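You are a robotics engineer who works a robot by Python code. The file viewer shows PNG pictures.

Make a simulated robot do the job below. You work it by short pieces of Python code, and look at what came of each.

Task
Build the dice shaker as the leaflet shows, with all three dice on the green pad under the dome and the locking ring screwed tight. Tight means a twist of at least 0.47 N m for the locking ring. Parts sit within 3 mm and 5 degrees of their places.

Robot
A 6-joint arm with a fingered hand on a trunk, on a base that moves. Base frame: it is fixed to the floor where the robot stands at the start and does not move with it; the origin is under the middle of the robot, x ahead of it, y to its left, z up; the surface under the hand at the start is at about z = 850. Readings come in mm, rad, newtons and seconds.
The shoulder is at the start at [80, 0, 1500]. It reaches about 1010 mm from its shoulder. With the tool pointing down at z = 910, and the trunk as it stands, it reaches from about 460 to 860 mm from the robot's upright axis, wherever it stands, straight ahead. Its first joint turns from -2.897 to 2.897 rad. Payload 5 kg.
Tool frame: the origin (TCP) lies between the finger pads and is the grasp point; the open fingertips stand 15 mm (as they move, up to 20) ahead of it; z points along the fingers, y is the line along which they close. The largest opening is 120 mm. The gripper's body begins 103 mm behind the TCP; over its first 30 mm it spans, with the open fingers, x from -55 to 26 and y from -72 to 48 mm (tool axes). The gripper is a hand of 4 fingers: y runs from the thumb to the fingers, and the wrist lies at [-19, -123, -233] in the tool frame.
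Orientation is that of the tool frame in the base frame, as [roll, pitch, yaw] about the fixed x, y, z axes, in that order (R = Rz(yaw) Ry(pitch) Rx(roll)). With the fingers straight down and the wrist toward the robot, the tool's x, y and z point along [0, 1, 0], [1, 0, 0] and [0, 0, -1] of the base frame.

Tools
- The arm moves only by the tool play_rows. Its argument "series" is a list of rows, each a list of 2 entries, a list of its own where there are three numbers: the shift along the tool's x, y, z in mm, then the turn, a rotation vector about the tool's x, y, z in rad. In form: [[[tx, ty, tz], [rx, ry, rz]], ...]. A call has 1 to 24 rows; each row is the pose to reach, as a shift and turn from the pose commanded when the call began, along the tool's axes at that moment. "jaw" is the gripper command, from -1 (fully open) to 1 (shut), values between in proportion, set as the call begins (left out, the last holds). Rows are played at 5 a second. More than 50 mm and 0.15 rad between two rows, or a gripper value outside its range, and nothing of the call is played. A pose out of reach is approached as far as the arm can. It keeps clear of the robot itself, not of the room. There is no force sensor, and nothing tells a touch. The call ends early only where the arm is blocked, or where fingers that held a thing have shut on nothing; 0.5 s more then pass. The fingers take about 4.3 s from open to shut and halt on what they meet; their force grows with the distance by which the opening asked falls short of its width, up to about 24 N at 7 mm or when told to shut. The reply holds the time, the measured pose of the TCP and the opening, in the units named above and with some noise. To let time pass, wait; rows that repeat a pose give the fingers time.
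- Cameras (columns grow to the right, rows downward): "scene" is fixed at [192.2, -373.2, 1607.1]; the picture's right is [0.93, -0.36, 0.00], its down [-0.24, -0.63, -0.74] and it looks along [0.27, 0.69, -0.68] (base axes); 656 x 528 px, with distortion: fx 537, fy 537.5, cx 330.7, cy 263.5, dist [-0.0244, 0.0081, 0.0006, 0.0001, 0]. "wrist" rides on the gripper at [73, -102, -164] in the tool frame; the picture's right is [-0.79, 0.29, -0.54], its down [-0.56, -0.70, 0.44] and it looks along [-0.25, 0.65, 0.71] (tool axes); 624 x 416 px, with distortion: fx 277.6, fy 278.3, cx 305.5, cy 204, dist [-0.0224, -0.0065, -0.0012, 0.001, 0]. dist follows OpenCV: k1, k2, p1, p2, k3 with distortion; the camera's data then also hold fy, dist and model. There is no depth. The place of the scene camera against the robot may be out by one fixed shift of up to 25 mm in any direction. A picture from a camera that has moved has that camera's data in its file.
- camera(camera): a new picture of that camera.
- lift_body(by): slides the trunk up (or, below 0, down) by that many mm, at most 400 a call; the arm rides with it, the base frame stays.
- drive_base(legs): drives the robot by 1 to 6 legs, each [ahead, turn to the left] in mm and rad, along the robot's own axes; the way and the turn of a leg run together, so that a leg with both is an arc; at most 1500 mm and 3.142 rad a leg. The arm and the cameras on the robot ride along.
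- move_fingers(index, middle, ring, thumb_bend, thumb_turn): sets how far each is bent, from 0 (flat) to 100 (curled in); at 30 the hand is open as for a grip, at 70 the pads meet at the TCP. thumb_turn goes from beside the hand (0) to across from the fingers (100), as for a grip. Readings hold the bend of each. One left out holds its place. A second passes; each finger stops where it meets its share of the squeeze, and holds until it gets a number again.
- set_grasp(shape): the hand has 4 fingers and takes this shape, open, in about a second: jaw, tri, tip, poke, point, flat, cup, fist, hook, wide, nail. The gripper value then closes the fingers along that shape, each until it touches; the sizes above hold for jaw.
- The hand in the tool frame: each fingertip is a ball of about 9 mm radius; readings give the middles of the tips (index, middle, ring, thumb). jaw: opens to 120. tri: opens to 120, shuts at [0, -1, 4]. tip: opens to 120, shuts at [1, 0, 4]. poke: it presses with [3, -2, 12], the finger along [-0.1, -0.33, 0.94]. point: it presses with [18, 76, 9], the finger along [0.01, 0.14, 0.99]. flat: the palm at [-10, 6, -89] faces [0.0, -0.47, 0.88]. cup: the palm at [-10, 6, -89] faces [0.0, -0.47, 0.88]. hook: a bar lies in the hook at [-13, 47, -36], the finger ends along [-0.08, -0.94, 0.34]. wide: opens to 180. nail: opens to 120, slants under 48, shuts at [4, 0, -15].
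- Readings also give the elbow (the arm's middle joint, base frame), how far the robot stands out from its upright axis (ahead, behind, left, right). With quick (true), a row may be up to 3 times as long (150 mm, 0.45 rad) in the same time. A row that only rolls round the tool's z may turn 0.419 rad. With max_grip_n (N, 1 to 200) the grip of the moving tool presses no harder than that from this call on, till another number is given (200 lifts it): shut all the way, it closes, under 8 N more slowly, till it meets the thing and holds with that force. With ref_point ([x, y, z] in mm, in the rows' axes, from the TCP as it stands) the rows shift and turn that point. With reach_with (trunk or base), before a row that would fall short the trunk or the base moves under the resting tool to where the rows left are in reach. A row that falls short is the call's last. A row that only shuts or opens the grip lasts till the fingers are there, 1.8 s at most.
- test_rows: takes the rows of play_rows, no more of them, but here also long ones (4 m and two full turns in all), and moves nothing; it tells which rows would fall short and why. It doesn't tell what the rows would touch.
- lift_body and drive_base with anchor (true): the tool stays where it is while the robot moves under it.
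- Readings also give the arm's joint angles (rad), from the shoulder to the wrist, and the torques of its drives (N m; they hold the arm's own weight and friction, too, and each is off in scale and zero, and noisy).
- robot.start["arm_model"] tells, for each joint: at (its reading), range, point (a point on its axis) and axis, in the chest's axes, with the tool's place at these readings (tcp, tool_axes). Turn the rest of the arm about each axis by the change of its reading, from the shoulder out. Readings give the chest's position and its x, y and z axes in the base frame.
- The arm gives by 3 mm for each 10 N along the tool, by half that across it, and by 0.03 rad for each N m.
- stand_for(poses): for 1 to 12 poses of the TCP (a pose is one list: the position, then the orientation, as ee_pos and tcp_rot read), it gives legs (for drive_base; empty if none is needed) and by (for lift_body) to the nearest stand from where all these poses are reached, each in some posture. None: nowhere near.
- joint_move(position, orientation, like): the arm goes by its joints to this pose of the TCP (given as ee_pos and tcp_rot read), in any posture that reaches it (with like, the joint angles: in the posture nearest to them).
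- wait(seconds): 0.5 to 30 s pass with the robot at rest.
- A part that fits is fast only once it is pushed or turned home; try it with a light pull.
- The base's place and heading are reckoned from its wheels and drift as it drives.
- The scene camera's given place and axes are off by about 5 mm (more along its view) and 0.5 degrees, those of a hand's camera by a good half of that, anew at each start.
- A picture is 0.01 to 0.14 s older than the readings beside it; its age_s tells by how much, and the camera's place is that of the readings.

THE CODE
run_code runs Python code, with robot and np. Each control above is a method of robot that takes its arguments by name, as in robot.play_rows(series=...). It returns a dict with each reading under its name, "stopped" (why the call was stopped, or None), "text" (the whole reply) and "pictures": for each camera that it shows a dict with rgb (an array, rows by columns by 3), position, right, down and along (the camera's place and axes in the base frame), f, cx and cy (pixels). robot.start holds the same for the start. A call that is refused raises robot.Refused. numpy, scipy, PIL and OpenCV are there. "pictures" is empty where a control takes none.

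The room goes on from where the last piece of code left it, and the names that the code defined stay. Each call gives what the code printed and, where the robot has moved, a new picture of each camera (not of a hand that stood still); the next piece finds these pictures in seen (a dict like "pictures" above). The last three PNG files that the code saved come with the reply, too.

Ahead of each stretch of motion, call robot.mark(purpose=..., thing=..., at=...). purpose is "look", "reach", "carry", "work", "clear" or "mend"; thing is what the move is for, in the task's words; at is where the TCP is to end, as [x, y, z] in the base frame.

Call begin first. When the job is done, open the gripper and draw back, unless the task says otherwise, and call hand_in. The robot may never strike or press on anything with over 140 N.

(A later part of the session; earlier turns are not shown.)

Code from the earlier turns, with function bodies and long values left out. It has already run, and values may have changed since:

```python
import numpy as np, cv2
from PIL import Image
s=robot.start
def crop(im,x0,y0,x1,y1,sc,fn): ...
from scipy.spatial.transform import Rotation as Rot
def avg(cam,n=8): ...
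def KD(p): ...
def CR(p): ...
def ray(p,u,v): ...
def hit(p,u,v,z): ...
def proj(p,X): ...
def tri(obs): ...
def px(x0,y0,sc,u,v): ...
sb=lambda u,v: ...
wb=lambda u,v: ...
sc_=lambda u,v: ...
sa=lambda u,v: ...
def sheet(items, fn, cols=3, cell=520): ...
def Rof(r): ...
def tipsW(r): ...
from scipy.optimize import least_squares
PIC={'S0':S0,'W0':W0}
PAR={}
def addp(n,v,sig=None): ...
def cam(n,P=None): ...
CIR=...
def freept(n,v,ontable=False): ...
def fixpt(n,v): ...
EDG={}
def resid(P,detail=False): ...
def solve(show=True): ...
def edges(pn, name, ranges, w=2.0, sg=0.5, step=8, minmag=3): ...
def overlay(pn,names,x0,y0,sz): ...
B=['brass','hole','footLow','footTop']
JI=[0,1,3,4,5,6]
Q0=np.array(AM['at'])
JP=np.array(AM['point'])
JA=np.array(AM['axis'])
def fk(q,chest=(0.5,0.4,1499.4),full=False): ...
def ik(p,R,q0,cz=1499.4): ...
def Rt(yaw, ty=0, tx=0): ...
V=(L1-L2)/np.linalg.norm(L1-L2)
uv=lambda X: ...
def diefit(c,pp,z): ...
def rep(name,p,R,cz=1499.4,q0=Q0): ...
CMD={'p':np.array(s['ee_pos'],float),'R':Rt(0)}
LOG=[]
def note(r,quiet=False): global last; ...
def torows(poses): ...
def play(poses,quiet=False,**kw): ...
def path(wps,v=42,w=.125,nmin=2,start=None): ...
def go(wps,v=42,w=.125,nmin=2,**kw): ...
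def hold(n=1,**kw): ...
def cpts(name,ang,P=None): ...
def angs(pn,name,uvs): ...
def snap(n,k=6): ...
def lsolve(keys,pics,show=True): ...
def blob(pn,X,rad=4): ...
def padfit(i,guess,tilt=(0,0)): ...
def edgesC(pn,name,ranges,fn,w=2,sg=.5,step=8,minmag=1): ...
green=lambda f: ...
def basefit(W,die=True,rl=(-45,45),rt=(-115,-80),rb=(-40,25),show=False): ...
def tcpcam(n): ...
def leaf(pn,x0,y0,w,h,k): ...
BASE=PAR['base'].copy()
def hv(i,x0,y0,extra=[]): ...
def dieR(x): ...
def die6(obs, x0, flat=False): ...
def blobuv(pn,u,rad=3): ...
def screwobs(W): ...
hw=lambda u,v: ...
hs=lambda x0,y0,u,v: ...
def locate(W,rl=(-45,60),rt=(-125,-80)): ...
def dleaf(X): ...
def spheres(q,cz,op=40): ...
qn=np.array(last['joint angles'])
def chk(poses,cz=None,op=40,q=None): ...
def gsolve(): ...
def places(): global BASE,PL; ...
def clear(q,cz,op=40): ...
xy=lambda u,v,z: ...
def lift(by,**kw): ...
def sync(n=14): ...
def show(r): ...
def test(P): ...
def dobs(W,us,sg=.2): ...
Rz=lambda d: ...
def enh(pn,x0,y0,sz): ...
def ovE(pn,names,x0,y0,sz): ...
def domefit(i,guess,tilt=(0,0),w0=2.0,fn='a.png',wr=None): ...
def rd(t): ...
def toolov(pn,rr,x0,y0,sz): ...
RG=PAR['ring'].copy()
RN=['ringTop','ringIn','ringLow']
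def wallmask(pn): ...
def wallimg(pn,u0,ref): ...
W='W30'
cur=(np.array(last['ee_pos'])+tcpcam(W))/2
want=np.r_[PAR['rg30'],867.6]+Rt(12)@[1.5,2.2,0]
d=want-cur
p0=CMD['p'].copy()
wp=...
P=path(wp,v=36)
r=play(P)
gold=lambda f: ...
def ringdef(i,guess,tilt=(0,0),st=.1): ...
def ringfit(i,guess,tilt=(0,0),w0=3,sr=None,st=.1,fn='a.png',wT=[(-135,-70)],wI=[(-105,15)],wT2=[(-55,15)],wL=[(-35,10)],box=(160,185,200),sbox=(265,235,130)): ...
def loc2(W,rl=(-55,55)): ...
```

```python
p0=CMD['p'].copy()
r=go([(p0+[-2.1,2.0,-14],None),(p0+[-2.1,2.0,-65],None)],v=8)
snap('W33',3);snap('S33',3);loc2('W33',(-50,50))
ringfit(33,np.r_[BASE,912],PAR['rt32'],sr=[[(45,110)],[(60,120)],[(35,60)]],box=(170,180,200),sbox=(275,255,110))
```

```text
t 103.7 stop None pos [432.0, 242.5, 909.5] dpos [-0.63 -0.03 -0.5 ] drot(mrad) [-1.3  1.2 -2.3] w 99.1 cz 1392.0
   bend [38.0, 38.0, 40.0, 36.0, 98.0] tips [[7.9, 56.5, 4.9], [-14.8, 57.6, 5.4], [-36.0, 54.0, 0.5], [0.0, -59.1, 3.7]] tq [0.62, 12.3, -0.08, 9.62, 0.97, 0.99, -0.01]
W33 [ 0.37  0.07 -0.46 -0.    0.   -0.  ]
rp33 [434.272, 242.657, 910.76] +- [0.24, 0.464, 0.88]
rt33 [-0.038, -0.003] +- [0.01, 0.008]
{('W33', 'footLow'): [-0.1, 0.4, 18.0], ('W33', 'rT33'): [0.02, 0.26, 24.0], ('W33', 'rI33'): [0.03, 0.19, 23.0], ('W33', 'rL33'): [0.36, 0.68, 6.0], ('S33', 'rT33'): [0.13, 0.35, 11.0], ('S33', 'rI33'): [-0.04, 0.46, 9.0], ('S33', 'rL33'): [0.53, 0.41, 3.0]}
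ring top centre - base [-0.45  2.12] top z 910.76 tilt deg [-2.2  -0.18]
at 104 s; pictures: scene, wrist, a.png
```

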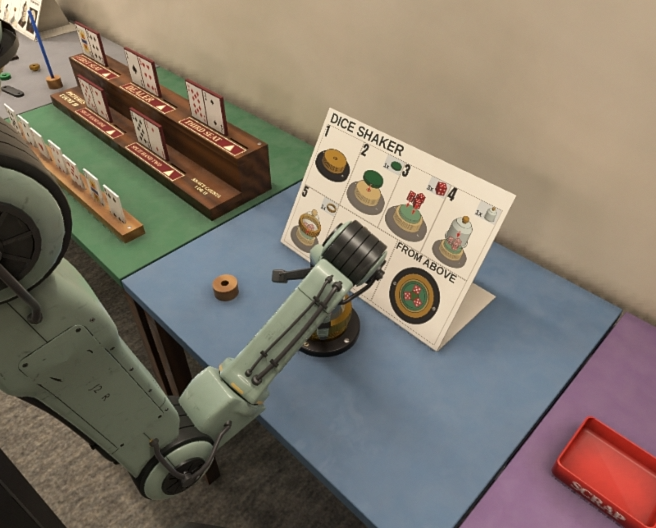

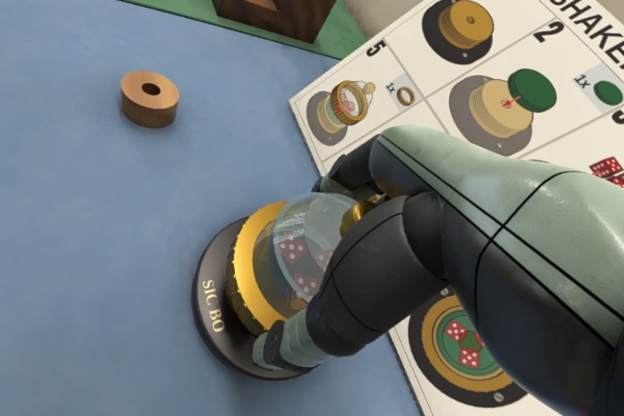

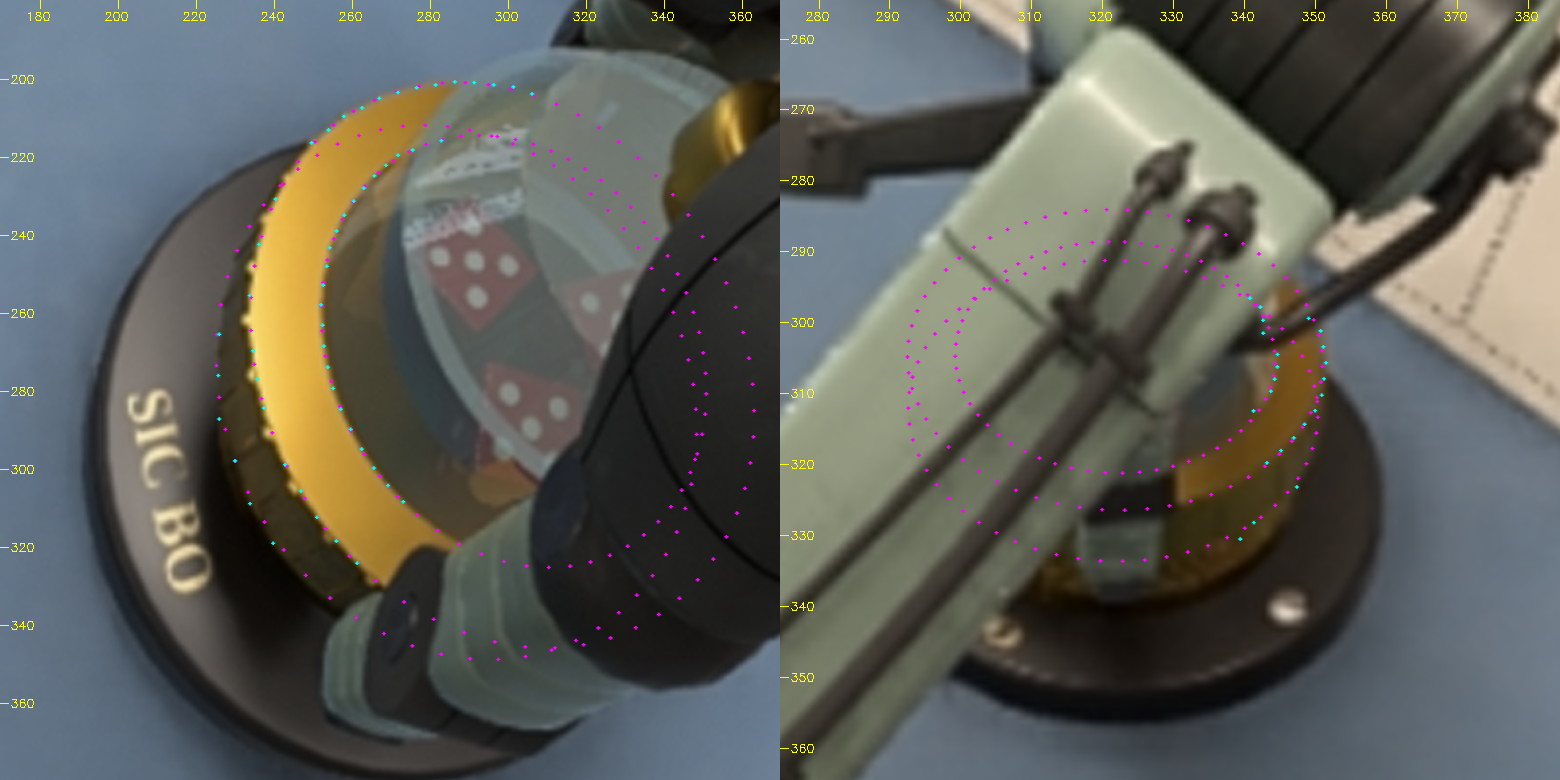

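```python
c32=cam('W32');rc=CR(c32).T@(PAR['rp32']-c32['position']);rn=CR(c32).T@np.r_[-PAR['rt32'],1]
def inhand(W):
    c=cam(W);p=c['position']+CR(c)@rc;n=CR(c)@rn;print('in-hand ring',p[:2]-BASE,p[2].round(2),'slope deg',np.degrees(-n[:2]));return p
inhand('W33')
for n in('rT','rI'):
    a,b=EDG['W32',n+'32'],EDG['W33',n+'33'];A_=proj(c32,cpts(n+'32',np.linspace(0,6.283,2000)))
    print(n,[round(float((q-A_[np.linalg.norm(A_-q,axis=1).argmin()])@nn),1) for q,nn in zip(b[1],b[2])])
print(tcpcam('W33')-tcpcam('W32'),fk(last['joint angles'])[0]-fk(rd(101.2)['joint angles'])[0])
```

```text
in-hand ring [-0.39  2.23] 911.4 slope deg [-0.73 -0.51]
rT [0.1, -0.4, 0.0, -0.1, -0.1, 0.3, 0.2, 0.2, -0.0, 0.3, -0.3, 0.1, -0.5, 0.1, 0.0, -0.2, 0.3, 0.3, 0.1, -0.2, 0.1, -0.3, -0.1, -0.2]
rI [0.3, -0.0, -0.6, -0.2, -0.1, 0.1, 0.1, -0.1, -0.1, -0.3, 0.2, 0.1, -0.1, 0.2, 0.0, -0.0, -0.1, -0.2, -0.0, -0.1, -0.2, -0.2, -0.2]
[ -2.78   4.4  -65.58] [ -2.49   3.21 -65.43]
at 104 s; pictures: none, as the robot has not moved
```

```python
def frames(q):
    R=np.eye(3);t=np.zeros(3);pts=[];axs=[];Rs=[]
    for j in JI:
        pts.append(R@JP[j]+t);axs.append(R@JA[j])
        Rj=Rot.from_rotvec(JA[j]/np.linalg.norm(JA[j])*(q[j]-Q0[j])).as_matrix();t=t+R@(JP[j]-Rj@JP[j]);R=R@Rj;Rs.append(R)
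    return np.array(pts)/1e3,np.array(axs),Rs
def Yreg(q):
    pts,ax,Rs=frames(q);g=np.array([0,0,9.81]);Y=np.zeros((6,30))
    for j in range(6):
        for k in range(j,6):
            Y[j,4*k]=ax[j]@np.cross(pts[k]-pts[j],g);Y[j,4*k+1:4*k+4]=[ax[j]@np.cross(Rs[k][:,i],g)*.1 for i in range(3)]
        Y[j,24+j]=1
    return Y
SG=np.array([.5,.6,.5,.11,.11,.06])
FREE=[s]+[l[0] for l in LOG if round(l[0]['t'],1) not in(11.9,13.0,14.0,17.4,28.8,51.8,53.5,78.7,79.8,96.1,101.2,103.7,75.9,77.2,66.3,40.7,6.3,5.5,73.1)]
def gfit():
    global TH,SC
    Ys=np.array([Yreg(r_['joint angles']) for r_ in FREE]);Ts=np.array([np.array(r_['joint torques'])[JI] for r_ in FREE])
    o=least_squares(lambda x:np.r_[(((Ys@x[:30])*(1+x[30:])-Ts)/SG).ravel(),x[:30]/5,x[30:]/.05],np.zeros(36),loss='soft_l1');TH,SC=o.x[:30],1+o.x[30:]
    print('n',len(FREE),'resid',((Ys@TH)*SC-Ts).std(0),'scale',SC)
def wrench(rr,at=None,pr=True):
    q=rr['joint angles'];pts,ax,_=frames(q);c=((np.r_[BASE,888] if at is None else at)-[.3,.2,rr['chest position'][2]])/1e3
    J=np.c_[np.cross(ax,c-pts),ax];d=np.array(rr['joint torques'])[JI]/SC-Yreg(q)@TH
    S0_=np.array([10,10,30,.25,.25,3]);Aw=np.r_[J/SG[:,None],np.diag(1/S0_)];C=np.linalg.inv(Aw.T@Aw);w=C@Aw.T@np.r_[d/SG,np.zeros(6)]
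    if pr:print('   hand exerts F',w[:3].round(1),'M',w[3:],'+-',np.sqrt(np.diag(C))[[0,1,2,5]],'dtau',d)
    return w
gfit();wrench(rd(17.4));wrench(rd(101.2));wrench(last)
p0=CMD['p'].copy()
r=go([(p0+[.3,-1.5,-2],None),(p0+[.3,-1.5,-9.5],None)],v=3);wrench(r)
snap('W34',3);snap('S34',3);loc2('W34',(-50,50));p=inhand('W34')
ringfit(34,p,PAR['rt32'],sr=[[(45,110)],[(60,120)],[(35,60)]],box=(170,180,200),sbox=(275,255,110))
```

```text
n 31 resid [0.47 0.4  0.43 0.1  0.08 0.06] scale [1.   1.   1.01 1.   1.   1.  ]
   hand exerts F [  0.5   1.1 -25.2] M [-0.   -0.06  0.09] +- [1.09 0.92 1.34 0.13] dtau [ -0.48 -10.19 -11.04   1.08  -2.39  -0.3 ]
   hand exerts F [-0.1  0.2  1.2] M [ 0.16 -0.11  0.  ] +- [0.77 0.82 1.19 0.12] dtau [ 0.32 -0.14  0.93  0.28  0.32 -0.02]
   hand exerts F [1.  0.3 1.2] M [0.04 0.03 0.05] +- [0.93 0.95 1.14 0.13] dtau [ 0.2   1.04  0.4   0.13  0.34 -0.04]
t 104.9 stop None pos [433.3, 241.1, 901.0] dpos [0.37 0.07 0.5 ] drot(mrad) [ 4.3 -1.7 -3.8] w 100.3 cz 1392.1
   bend [38.0, 38.0, 40.0, 36.0, 98.0] tips [[6.7, 57.7, 5.0], [-13.3, 56.9, 5.4], [-36.0, 54.0, 0.5], [0.0, -59.1, 3.7]] tq [-0.14, 11.53, -1.47, 8.76, 0.83, 0.64, 0.08]
   hand exerts F [ 0.4  1.  -0.8] M [-0.14  0.09 -0.01] +- [0.95 0.97 1.14 0.14] dtau [-0.56  0.43 -0.54 -0.04  0.    0.05]
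W34 [ 0.3   0.16 -0.57 -0.    0.   -0.  ]
in-hand ring [0.05 0.76] 902.49 slope deg [-0.57 -0.19]
rp34 [434.491, 240.589, 902.191] +- [0.216, 0.423, 0.802]
rt34 [-0.027, -0.009] +- [0.009, 0.007]
{('W34', 'footLow'): [-0.08, 0.34, 18.0], ('W34', 'rT34'): [0.06, 0.36, 26.0], ('W34', 'rI34'): [-0.02, 0.18, 22.0], ('W34', 'rL34'): [-0.24, 0.47, 6.0], ('S34', 'rT34'): [0.18, 0.49, 9.0], ('S34', 'rI34'): [-0.13, 0.51, 9.0], ('S34', 'rL34'): [0.12, 0.19, 5.0]}
ring top centre - base [-0.24  0.05] top z 902.19 tilt deg [-1.55 -0.52]
at 105 s; pictures: scene, wrist, a.png
```

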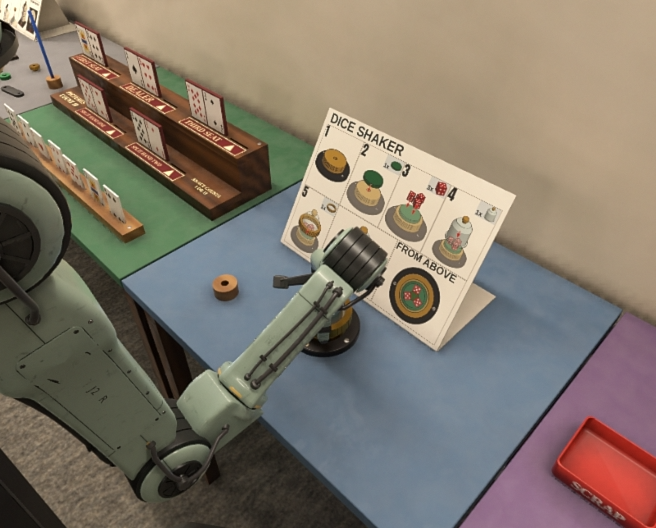

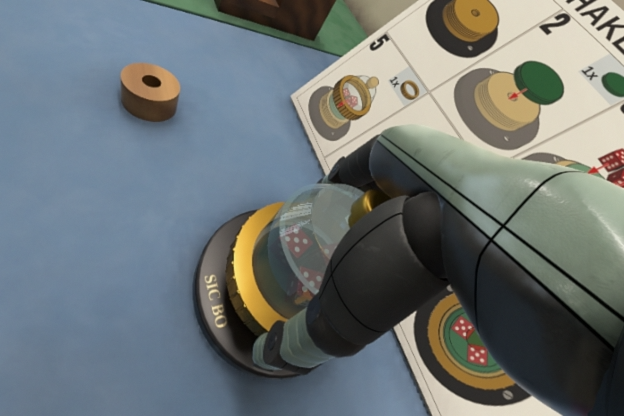

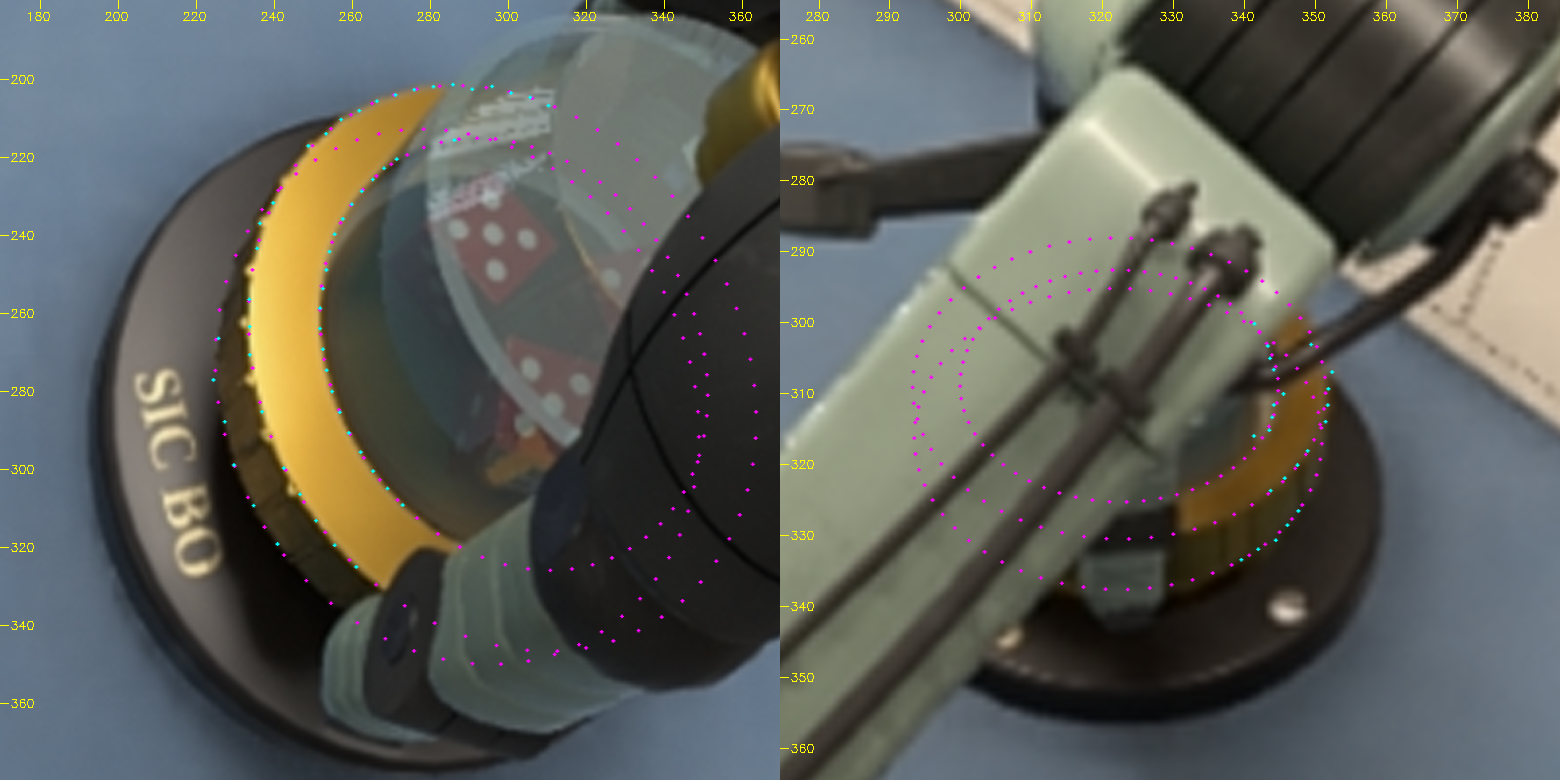

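```python
p0=CMD['p'].copy()
r=go([(p0+[0,-.4,-3.5],None)],v=2);wrench(r)
snap('W35',3);snap('S35',3);loc2('W35',(-50,50));p=inhand('W35')
ringfit(35,p,PAR['rt32'],sr=[[(45,110)],[(60,120)],[(35,60)]],box=(190,160,220),sbox=(275,255,110))
```

```text
t 105.7 stop None pos [433.0, 241.3, 900.6] dpos [0.07 0.67 3.6 ] drot(mrad) [ 3.6 -3.6 -3.8] w 100.3 cz 1391.2
   bend [38.0, 38.0, 40.0, 36.0, 98.0] tips [[6.7, 57.7, 5.0], [-13.3, 56.9, 5.4], [-36.0, 54.0, 0.5], [0.0, -59.1, 3.7]] tq [-0.2, 9.22, -1.2, 7.23, 0.12, 0.18, -0.18]
   hand exerts F [ 0.4  0.3 -5.9] M [-0.2   0.01  0.12] +- [0.96 0.98 1.14 0.14] dtau [-0.62 -1.85 -2.07 -0.75 -0.45 -0.21]
W35 [ 0.05  0.27 -0.53 -0.   -0.    0.  ]
in-hand ring [0.09 0.97] 901.44 slope deg [-0.42 -0.04]
rp35 [434.554, 240.856, 902.235] +- [0.214, 0.42, 0.822]
rt35 [-0.005, -0.001] +- [0.009, 0.007]
{('W35', 'footLow'): [-0.08, 0.39, 18.0], ('W35', 'rT35'): [0.1, 0.47, 26.0], ('W35', 'rI35'): [-0.01, 0.17, 22.0], ('W35', 'rL35'): [0.03, 0.23, 6.0], ('S35', 'rT35'): [0.2, 0.26, 10.0], ('S35', 'rI35'): [0.11, 0.57, 9.0], ('S35', 'rL35'): [0.16, 0.2, 4.0]}
ring top centre - base [-0.17  0.32] top z 902.23 tilt deg [-0.27 -0.07]
at 106 s; pictures: scene, wrist, a.png
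```

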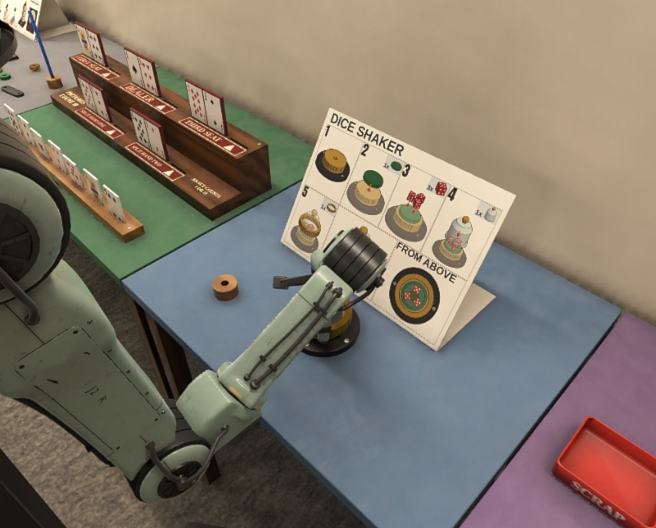

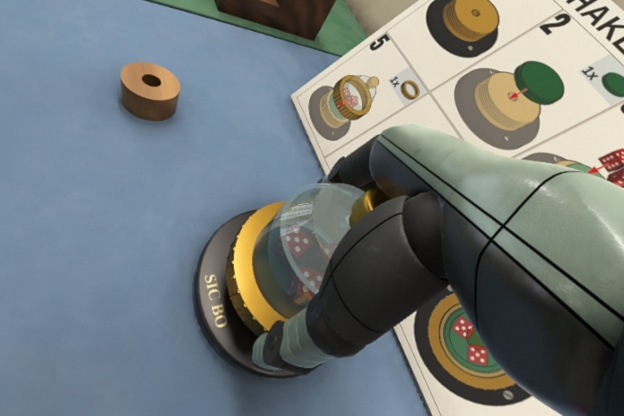

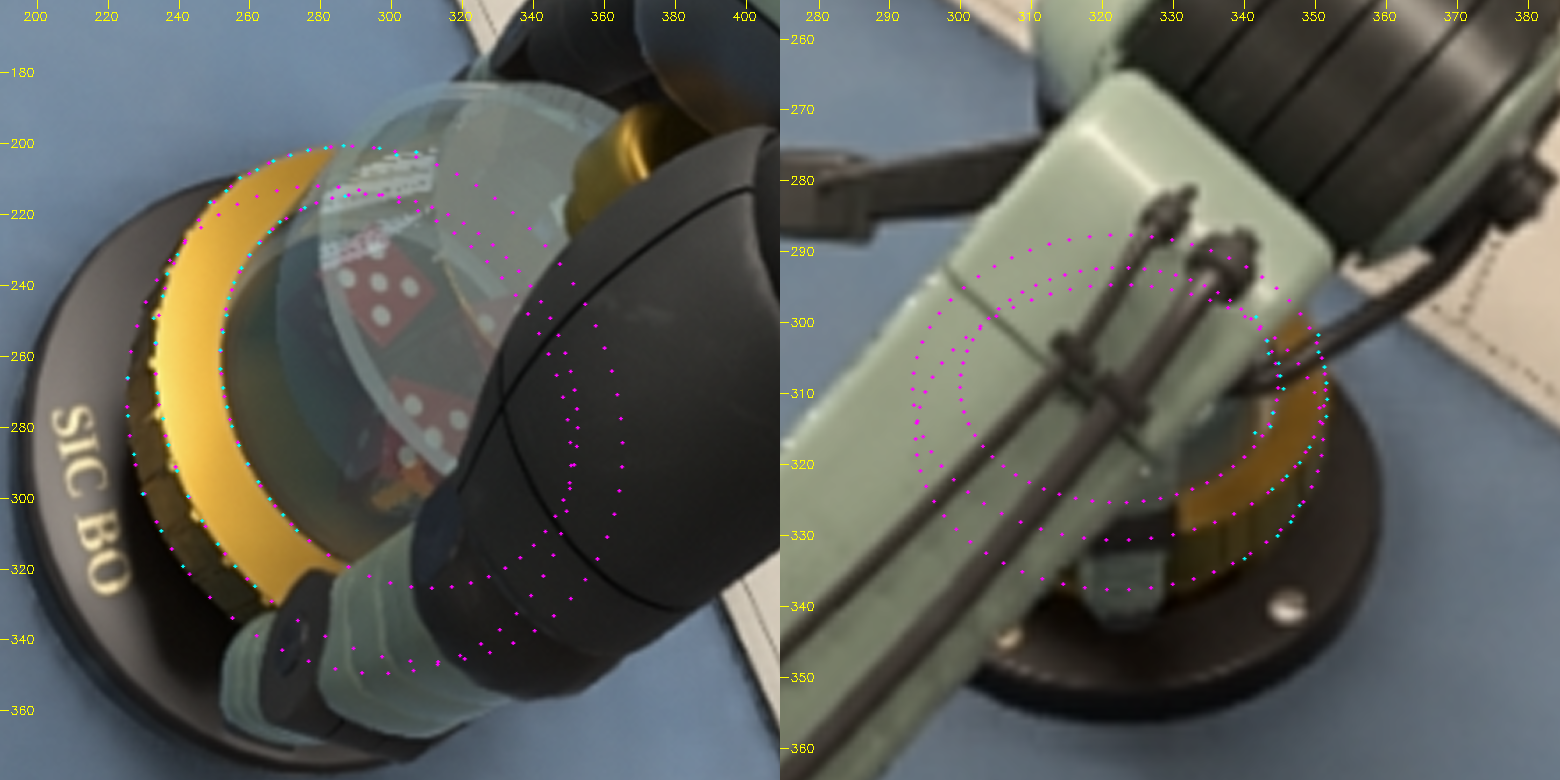

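```python
def sweep(ty,tx,cz,z,ctr=(0,-1,0)):
    out={}
    y0=20-int(1.4*ty)//5*5
    for sg in(1,-1):
        q=qn.copy()
        for yaw in range(y0,y0+sg*150,sg*5):
            R=Rt(yaw,ty,tx);p=np.r_[BASE,z]-(R@ctr)*[1,1,0];q,e=ik(p,R,q,cz)
            if e>.1 and abs(yaw-y0)>35:break
            out[yaw]=(e,q[1],q[5],min(v for k,v in clear(q,cz,125).items() if k!='wall'))
    ys=sorted(out);print('ty',ty,'tx',tx,'cz',cz,'range',ys[0],ys[-1],'bad',[y for y in ys if out[y][0]>.1],'q2min %.3f'%min(v[1] for v in out.values()),'clear',min(v[3] for v in out.values()))
for cz in(1392,1450,1520):sweep(5,0,cz,898)
for ty in(22,25):
    for cz in(1392,1415,1440):sweep(ty,0,cz,890,(2,-1,4))
sweep(23,2,1440,890,(2,-1,4));sweep(23,2,1440,890,(2,-8,4))
```

```text
ty 5 tx 0 cz 1392 range -45 105 bad [] q2min -0.118 clear 30
ty 5 tx 0 cz 1450 range -60 120 bad [] q2min -0.171 clear 30
ty 5 tx 0 cz 1520 range -75 145 bad [] q2min -0.197 clear 30
ty 22 tx 0 cz 1392 range -65 90 bad [] q2min -0.238 clear 15
ty 22 tx 0 cz 1415 range -70 95 bad [] q2min -0.256 clear 15
ty 22 tx 0 cz 1440 range -75 105 bad [] q2min -0.270 clear 15
ty 25 tx 0 cz 1392 range -70 90 bad [] q2min -0.263 clear 13
ty 25 tx 0 cz 1415 range -75 95 bad [] q2min -0.280 clear 13
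ty 25 tx 0 cz 1440 range -80 100 bad [-15, -10, -5] q2min -0.283 clear 13
ty 23 tx 2 cz 1440 range -80 100 bad [] q2min -0.264 clear 13
ty 23 tx 2 cz 1440 range -80 100 bad [] q2min -0.251 clear 7
at 106 s; pictures: none, as the robot has not moved
```

```python
def turn(deg,dz=0,w=.135,axis=None,start=None):
    ax_=np.r_[BASE+[0,-.3],0] if axis is None else axis;p0,R0=start or (CMD['p'],CMD['R']);n=2
    while True:
        sp=np.minimum(1,np.minimum((np.arange(n)+1)/2.2,(n-np.arange(n))/2.8))
        if sp.sum()*w>=abs(np.radians(deg)):break
        n+=1
    return [(ax_+Rz(deg*f)@(p0-ax_)+[0,0,dz*f],Rz(deg*f)@R0) for f in np.cumsum(sp)/sp.sum()]
P=turn(-110,-.7);chk(P,op=104);test(P)
robot.mark(purpose='work',thing='locking ring',at=P[-1][0].round(1).tolist())
r=play(P);wrench(r)
snap('W36',3);snap('S36',3);loc2('W36',(-50,50));p=inhand('W36')
ringfit(36,p,(0,0),sr=[[(-70,20)],[(-70,20)],[(-60,10)]],box=(170,160,220),sbox=(275,255,110))
```

```text
rows 16 ikerr 0.0 {'upper': 419, 'fore': 246, 'wrist': 228, 'neck': 158, 'palm': 89, 'cam': 166, 'fing': 38, 'wall': 338, 'tab': 111} qmin [-0.88 -0.12  2.06 -0.69 -1.91 -0.67] qmax [-0.31  0.05  2.24  0.54 -1.47  1.28]
every row is in reach
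t 109.2 stop None pos [436.0, 242.4, 898.9] dpos [0.28 0.61 2.6 ] drot(mrad) [ 2.3 -6.3  3.1] w 100.1 cz 1391.2
   bend [37.0, 38.0, 40.0, 36.0, 98.0] tips [[6.7, 57.7, 5.0], [-14.2, 57.7, 4.6], [-36.0, 54.0, 0.5], [0.0, -59.1, 3.7]] tq [-0.68, 9.55, -1.12, 6.52, -0.54, 0.64, 0.13]
   hand exerts F [ 1.2  3.2 -7.1] M [-0.13 -0.08 -0.12] +- [1.03 0.92 1.14 0.14] dtau [-1.1  -1.2  -2.51  0.98  0.2   0.1 ]
W36 [-1.08  0.5  -0.9  -0.   -0.    0.  ]
in-hand ring [0.57 0.94] 901.35 slope deg [0.22 1.04]
rp36 [435.033, 240.617, 902.012] +- [0.216, 0.22, 0.338]
rt36 [0.007, 0.013] +- [0.005, 0.009]
{('W36', 'footLow'): [-0.04, 0.27, 16.0], ('W36', 'rT36'): [0.06, 0.32, 27.0], ('W36', 'rI36'): [-0.03, 0.17, 24.0], ('W36', 'rL36'): [-0.25, 0.47, 6.0], ('S36', 'rT36'): [0.02, 0.21, 16.0], ('S36', 'rI36'): [-0.21, 0.12, 15.0], ('S36', 'rL36'): [0.47, 0.33, 12.0]}
ring top centre - base [0.31 0.08] top z 902.01 tilt deg [0.38 0.75]
at 109 s; pictures: scene, wrist, a.png
```

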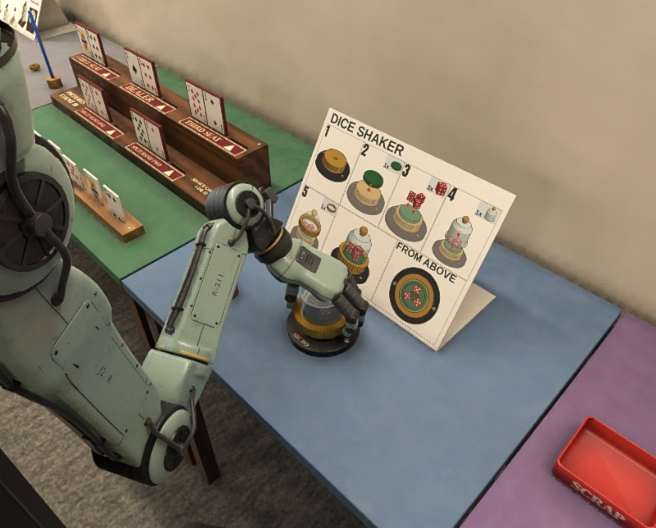

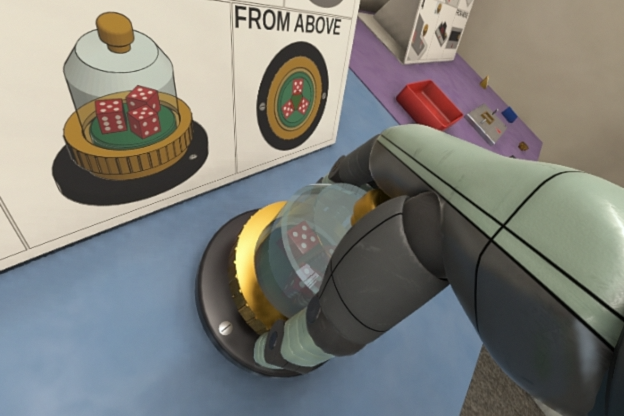

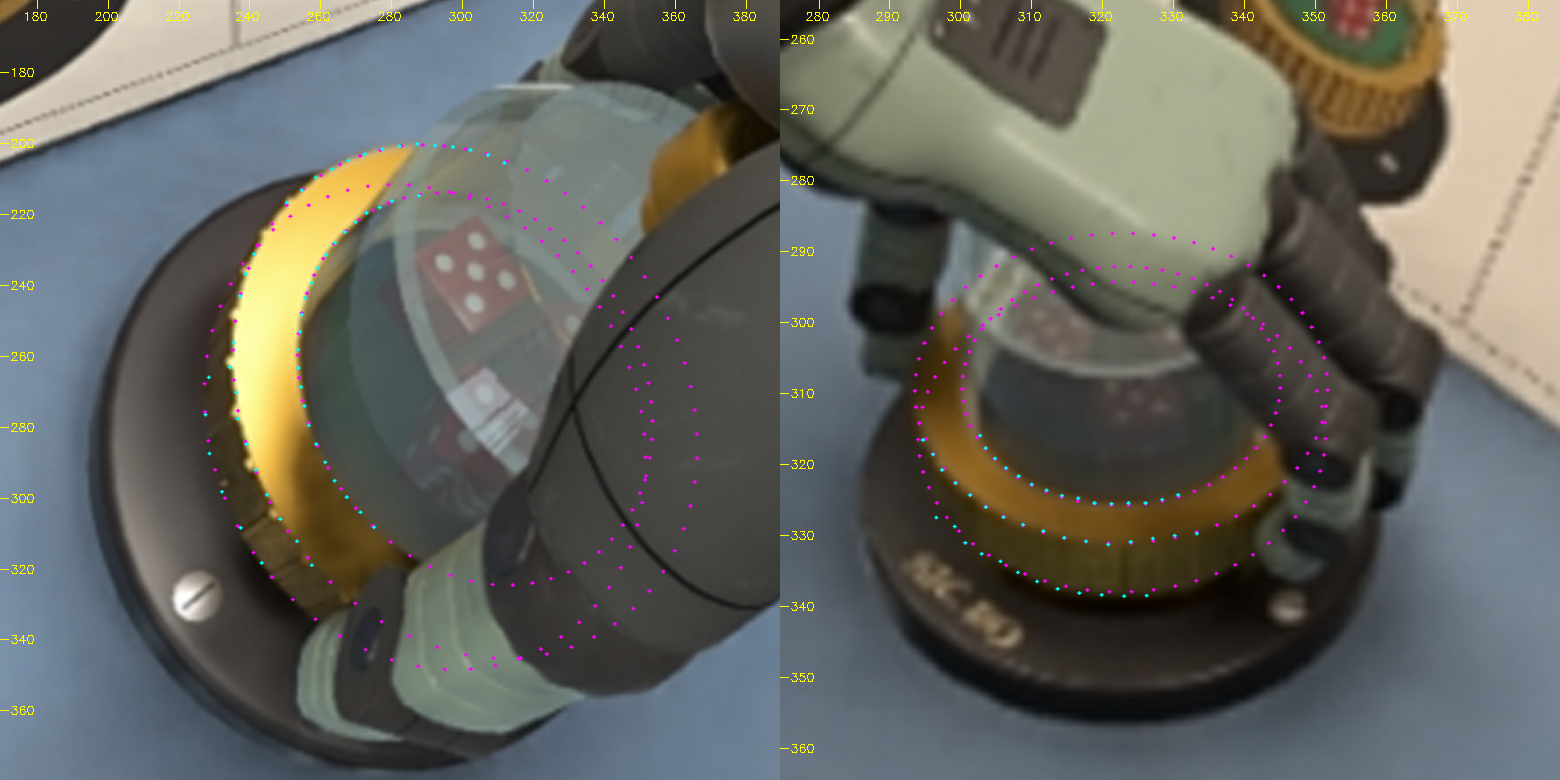

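```python
def unwrap(pn,r_,z0,z1,a=80,kz=12,ka=9,ctr=None):
    c=cam(pn);a0=np.arctan2(*(c['position'][:2]-BASE)[::-1]) if ctr is None else np.radians(ctr)
    aa,zz=np.meshgrid(a0+np.radians(np.arange(-a,a,1/ka)),np.arange(z1,z0,-1/kz))
    X=np.c_[BASE[0]+r_*np.cos(aa.ravel()),BASE[1]+r_*np.sin(aa.ravel()),zz.ravel()];u=proj(c,X).reshape(*aa.shape,2).astype(np.float32)
    return np.clip(cv2.remap(PIC[pn]['flt'].astype(np.float32),u[...,0],u[...,1],cv2.INTER_CUBIC)*1.6,0,255).astype(np.uint8)
for n in('W10','W11'):
    edges(n,'brass',[(-35,30)],2);edges(n,'footLow',[(-5,35)],2);lsolve(['e'+n],[n],False)
Image.fromarray(np.vstack([unwrap(n,44.7,860,890,ka=8,kz=10) for n in('W11','W10','W25','W4')])).save('a.png')
crop(PIC['W11']['rgb'],370,300,510,416,9,'b.png')
```

```text
at 109 s; pictures: a.png, b.png
```

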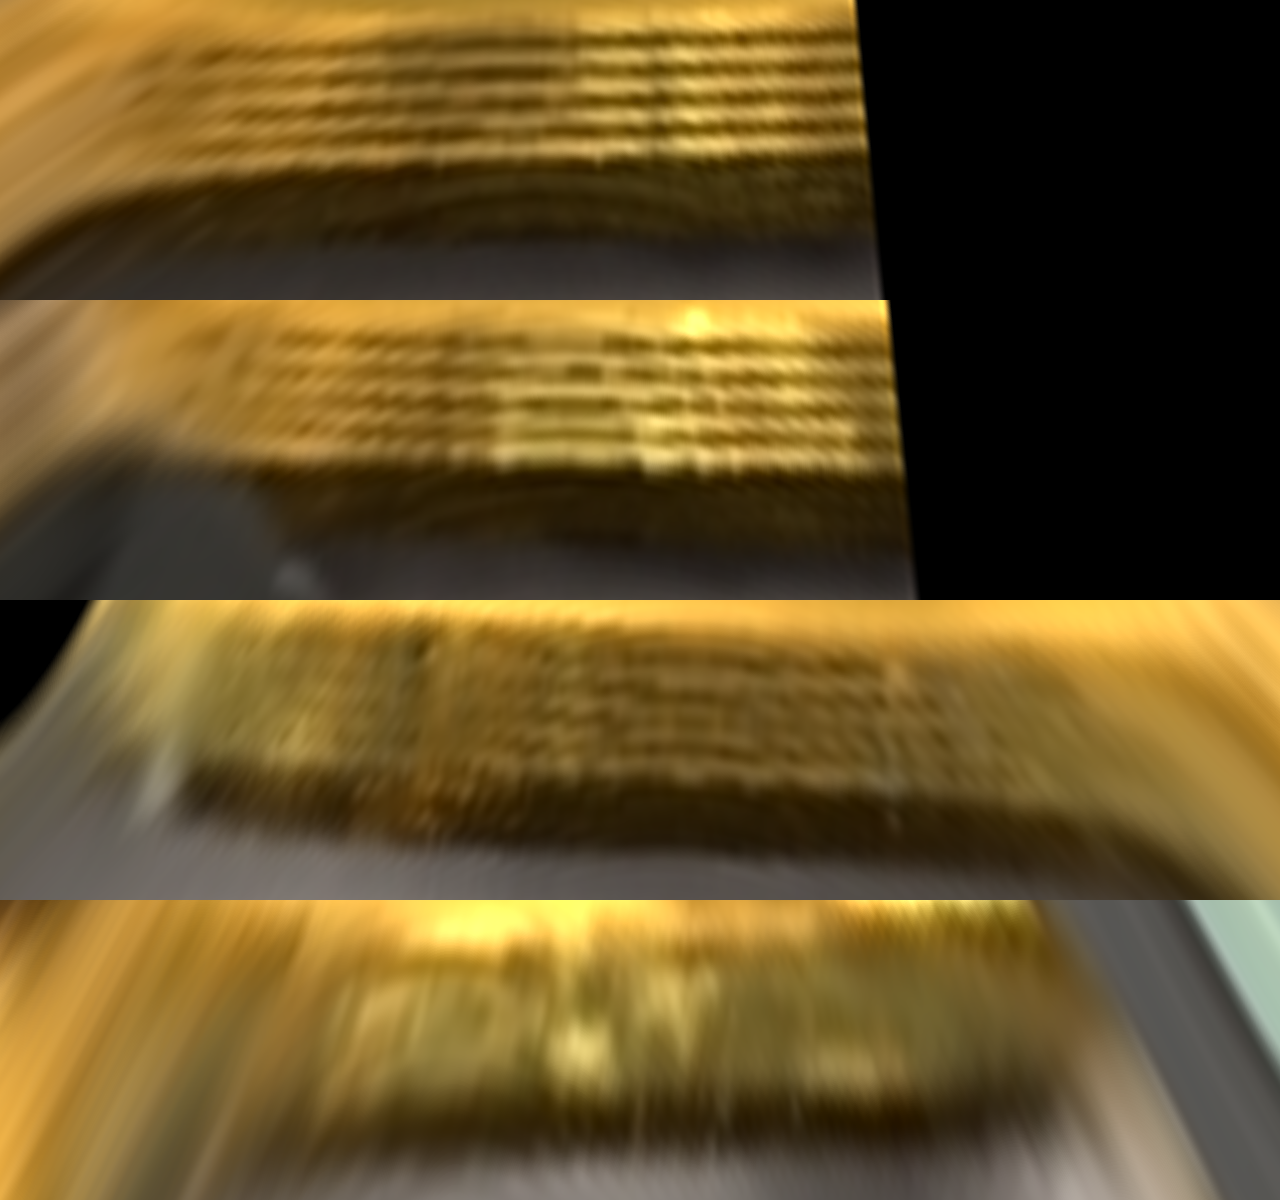

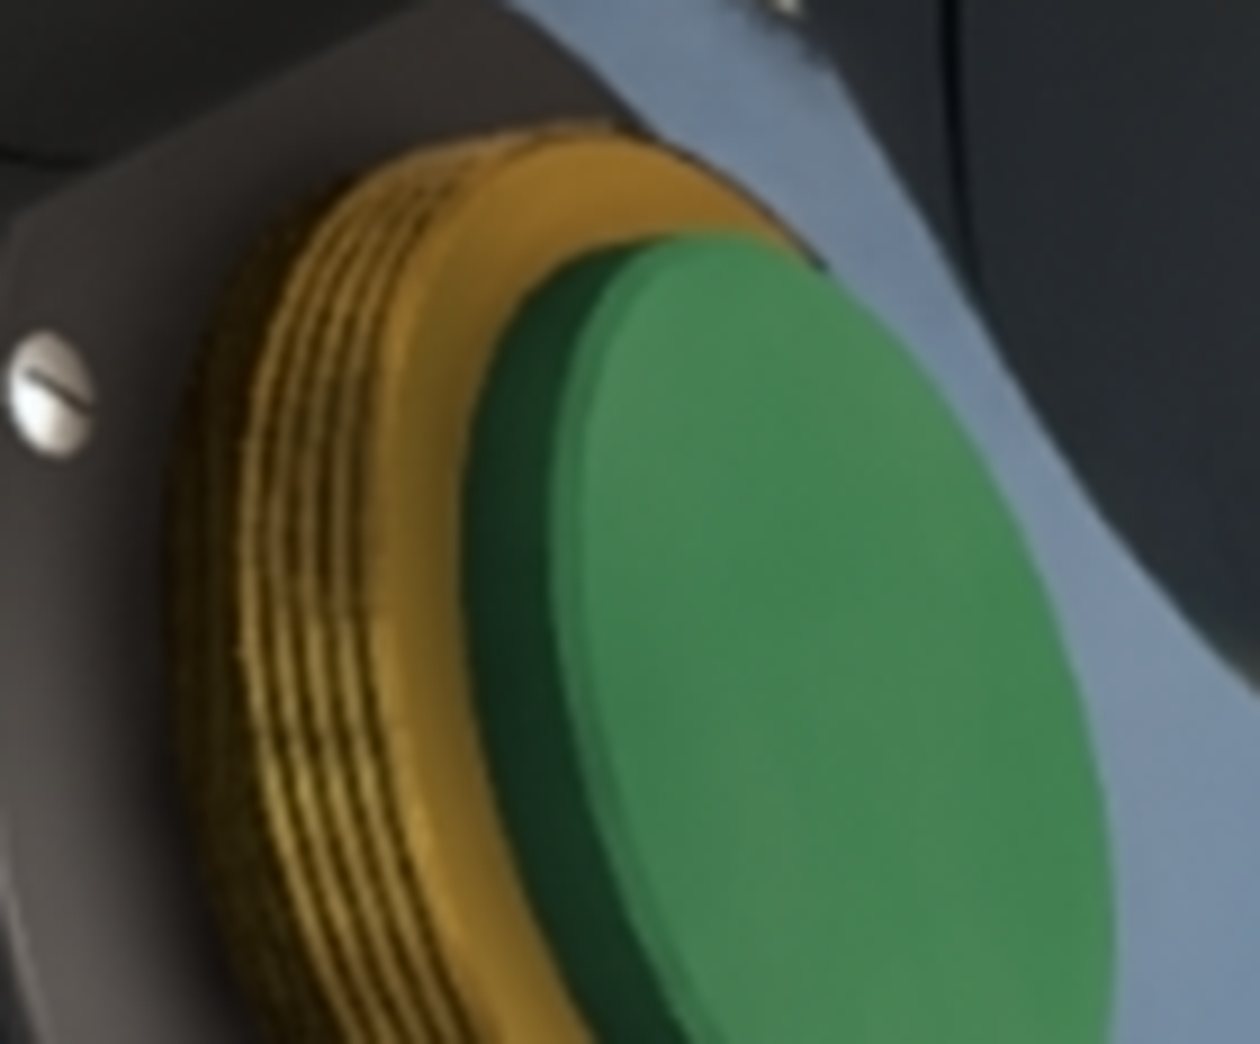

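```python
def ringz(S,rg=(22,42),z0=None):
    # ring top height from the scene camera, ring assumed level and on the axis
    z=z0 or 900.;out=[]
    for r_ in('rRi','rRo'):
        addp('zz',z);CIR['tmp']=lambda P:(P['base'],P['zz'],P[r_])
        for w in(2.2,1.2):
            EDG.pop((S,'tmp'),None);edges(S,'tmp',[rg],w,step=2)
            ang,pts,nor,_=EDG.pop((S,'tmp'));c=cam(S)
            o=least_squares(lambda x:((proj(c,cpts('tmp',ang,{**PAR,'zz':x}))-pts)*nor).sum(1)/.3,PAR['zz'],loss='soft_l1');PAR['zz']=o.x
        out.append(o.x[0])
    return np.array(out)
print(ringz('S34',z0=902),ringz('S35',z0=902),ringz('S36',z0=902),ringz('S36',(-60,25),902))
def gpose(yaw,ztop,ty=25):
    return (np.r_[BASE,ztop-2.3+.6]-Rt(yaw)@[.5,-1,0],Rt(yaw,ty))
def back(y0,y1,ztop,ty0=25,w=.14):
    n=2
    while True:
        sp=np.minimum(1,np.minimum((np.arange(n)+1)/3.2,(n-np.arange(n))/2.8))
        if sp.sum()*w>=np.radians(np.hypot(y1-y0,25-ty0)):break
        n+=1
    e=CMD['p']-gpose(y0,ztop,ty0)[0]
    P=[(gpose(y0,ztop,ty0)[0]+e*k,CMD['R']) for k in(.5,.1)]
    return P+[gpose(y0+(y1-y0)*f,ztop,ty0+(25-ty0)*f) for f in np.cumsum(sp)/sp.sum()]
P=back(-38,84,901.7,5);chk(P,op=120);test(P)
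robot.mark(purpose='reach',thing='locking ring',at=P[-1][0].round(1).tolist())
r=play(P,jaw=-1);wrench(r);FREE.append(LOG[-1][0])
T=tipsW(r);print(np.linalg.norm(T[:,:2]-BASE,axis=1),T[:,2])
snap('W37',3);snap('S37',3);loc2('W37',(-50,50))
ringfit(37,np.r_[BASE,901.7],(0,0),st=.01,wT=[(-110,-70)],wI=[(-90,15)],wL=None,box=(170,160,220),sbox=(275,255,110))
```

```text
[902.29 902.19] [902.56 902.34] [902.02 901.22] [902.31 901.84]
rows 20 ikerr 0.0 {'upper': 343, 'fore': 150, 'wrist': 125, 'neck': 98, 'palm': 57, 'cam': 167, 'fing': 23, 'wall': 325, 'tab': 101} qmin [-0.88 -0.15  1.7  -0.69 -1.97 -0.75] qmax [-0.21  0.26  2.26  0.83 -1.42  1.27]
every row is in reach
t 113.7 stop None pos [434.3, 241.4, 900.1] dpos [-1.03 -0.08  0.1 ] drot(mrad) [ 1.  -4.5  5.5] w 112.6 cz 1391.1
   bend [30.0, 30.0, 30.0, 34.0, 97.0] tips [[7.0, 67.2, 4.4], [-14.4, 69.0, 4.2], [-35.4, 69.4, 0.5], [-0.2, -70.0, 2.2]] tq [0.0, 15.84, -0.97, 7.82, 1.34, -0.09, -0.06]
   hand exerts F [ 0.2  0.8 -0.8] M [-0.03  0.17  0.21] +- [1.02 0.89 0.93 0.18] dtau [-0.42  0.14 -0.95  0.08 -0.08 -0.05]
[68.58 70.67 76.95 69.19] [899.13 890.36 884.92 897.92]
W37 [ 0.35  0.61 -0.34 -0.    0.   -0.  ]
rp37 [435.171, 239.539, 904.985] +- [0.271, 0.554, 1.443]
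rt37 [0.004, -0.006] +- [0.01, 0.011]
{('W37', 'footLow'): [-0.02, 0.69, 17.0], ('W37', 'rT37'): [0.09, 0.57, 19.0], ('W37', 'rI37'): [-0.06, 0.29, 19.0]}
ring top centre - base [ 0.44 -0.99] top z 904.99 tilt deg [ 0.23 -0.33]
at 116 s; pictures: scene, wrist, a.png
```

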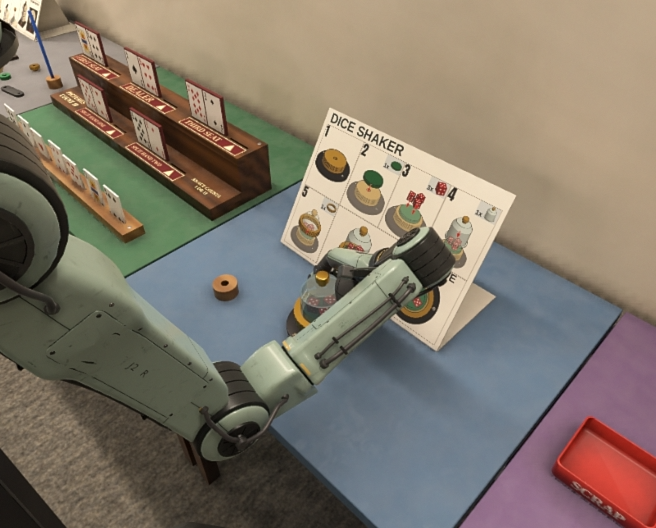

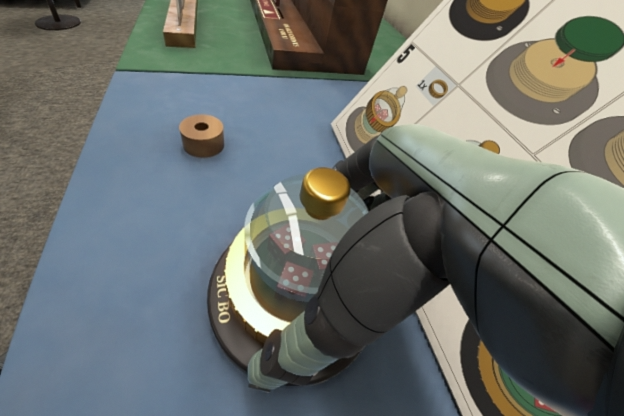

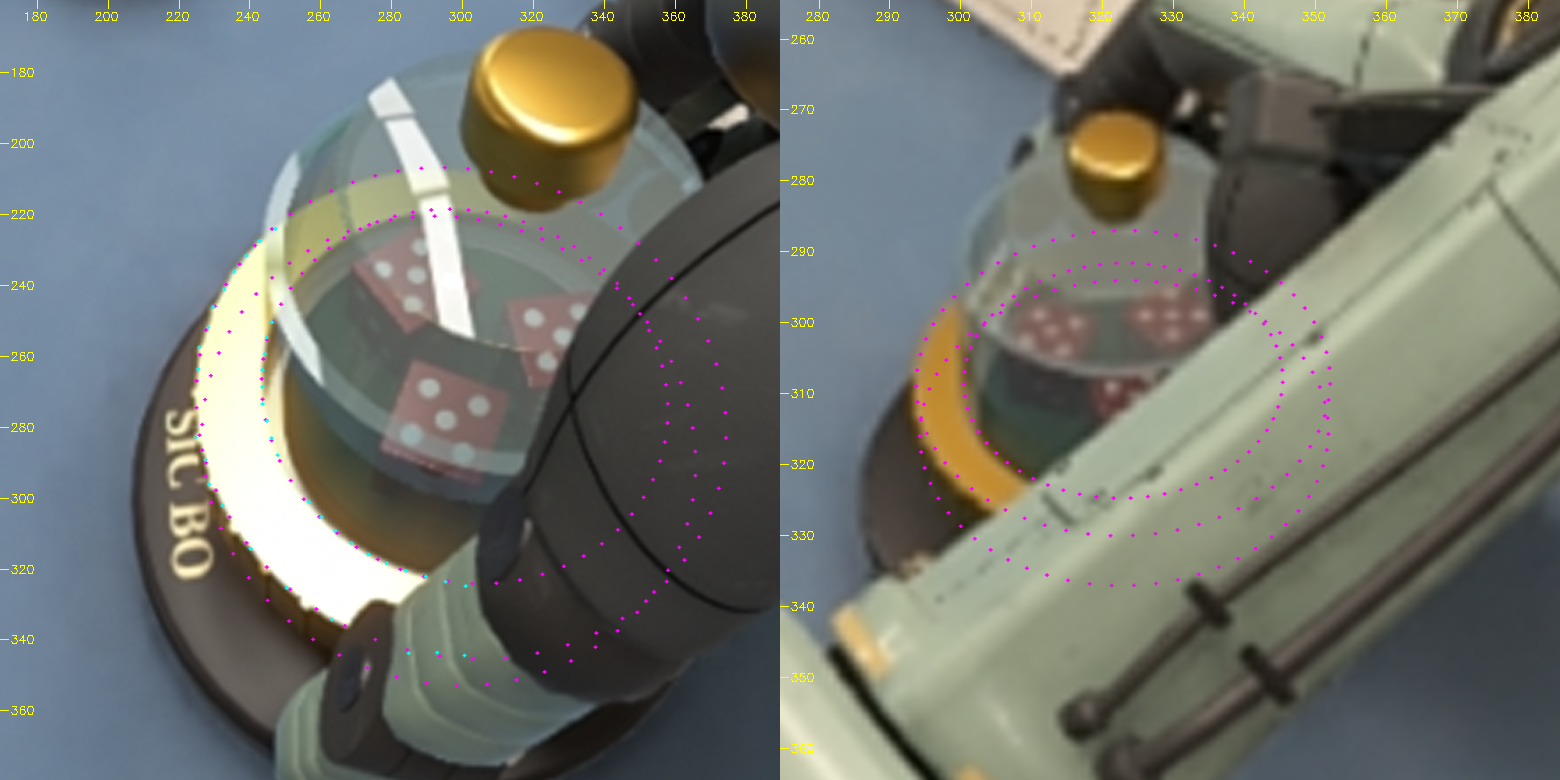

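```python
P=turn(-148,-1.8);test(P)
robot.mark(purpose='work',thing='locking ring',at=P[-1][0].round(1).tolist())
r=note(robot.move_fingers(index=52,middle=52,thumb_bend=52));w=wrench(r)
T=tipsW(r);rad=np.linalg.norm(T[:,:2]-BASE,axis=1);print(rad,T[:,2])
if rad[[0,1,3]].max()<63 and rad[[0,1,3]].min()>54 and np.abs(w[:3]).max()<15:
    r=play(P);wrench(r);T=tipsW(r);print(np.linalg.norm(T[:,:2]-BASE,axis=1),T[:,2])
    snap('W38',2);snap('S38',3);print(ringz('S38',(-60,25),901))
    sheet([(PIC['W38']['rgb'],170,160,220),(PIC['S38']['rgb'],265,245,130)],'a.png',2,780)
```

```text
every row is in reach
t 119.2 stop None pos [435.8, 238.3, 898.6] dpos [ 0.47 -3.18 -1.4 ] drot(mrad) [ 6.3 -6.   3.9] w 102.1 cz 1391.6
   bend [36.0, 38.0, 30.0, 40.0, 97.0] tips [[8.7, 58.4, 6.4], [-14.6, 57.1, 5.5], [-35.4, 69.4, 0.5], [4.3, -57.3, 3.9]] tq [-1.99, 15.76, -1.32, 9.03, 2.19, 0.45, 0.28]
   hand exerts F [-1.9  5.2  0.9] M [-0.11 -0.02 -0.11] +- [1.02 0.89 0.93 0.18] dtau [-2.41  0.09  0.25  0.93  0.46  0.29]
[57.06 56.41 75.14 59.55] [896.82 887.9  883.84 896.46]
t 123.8 stop None pos [434.3, 239.1, 897.8] dpos [-0.57  0.24 -0.4 ] drot(mrad) [-6.4 -0.6  7.4] w 101.8 cz 1390.6
   bend [36.0, 38.0, 30.0, 39.0, 96.0] tips [[8.7, 58.4, 6.4], [-14.6, 57.1, 5.5], [-35.4, 69.4, 0.5], [5.3, -58.1, 4.4]] tq [1.94, 8.68, -0.82, 8.42, -2.45, 0.23, 0.26]
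   hand exerts F [ 3.1 -1.8 -1.5] M [-0.01 -0.06 -0.24] +- [1.15 1.   1.1  0.19] dtau [ 1.52 -0.56 -0.53 -0.67 -0.03  0.27]
[60.27 59.47 77.89 57.27] [896.   887.01 882.88 895.69]
[901.35 902.02]
at 124 s; pictures: scene, wrist, a.png
```

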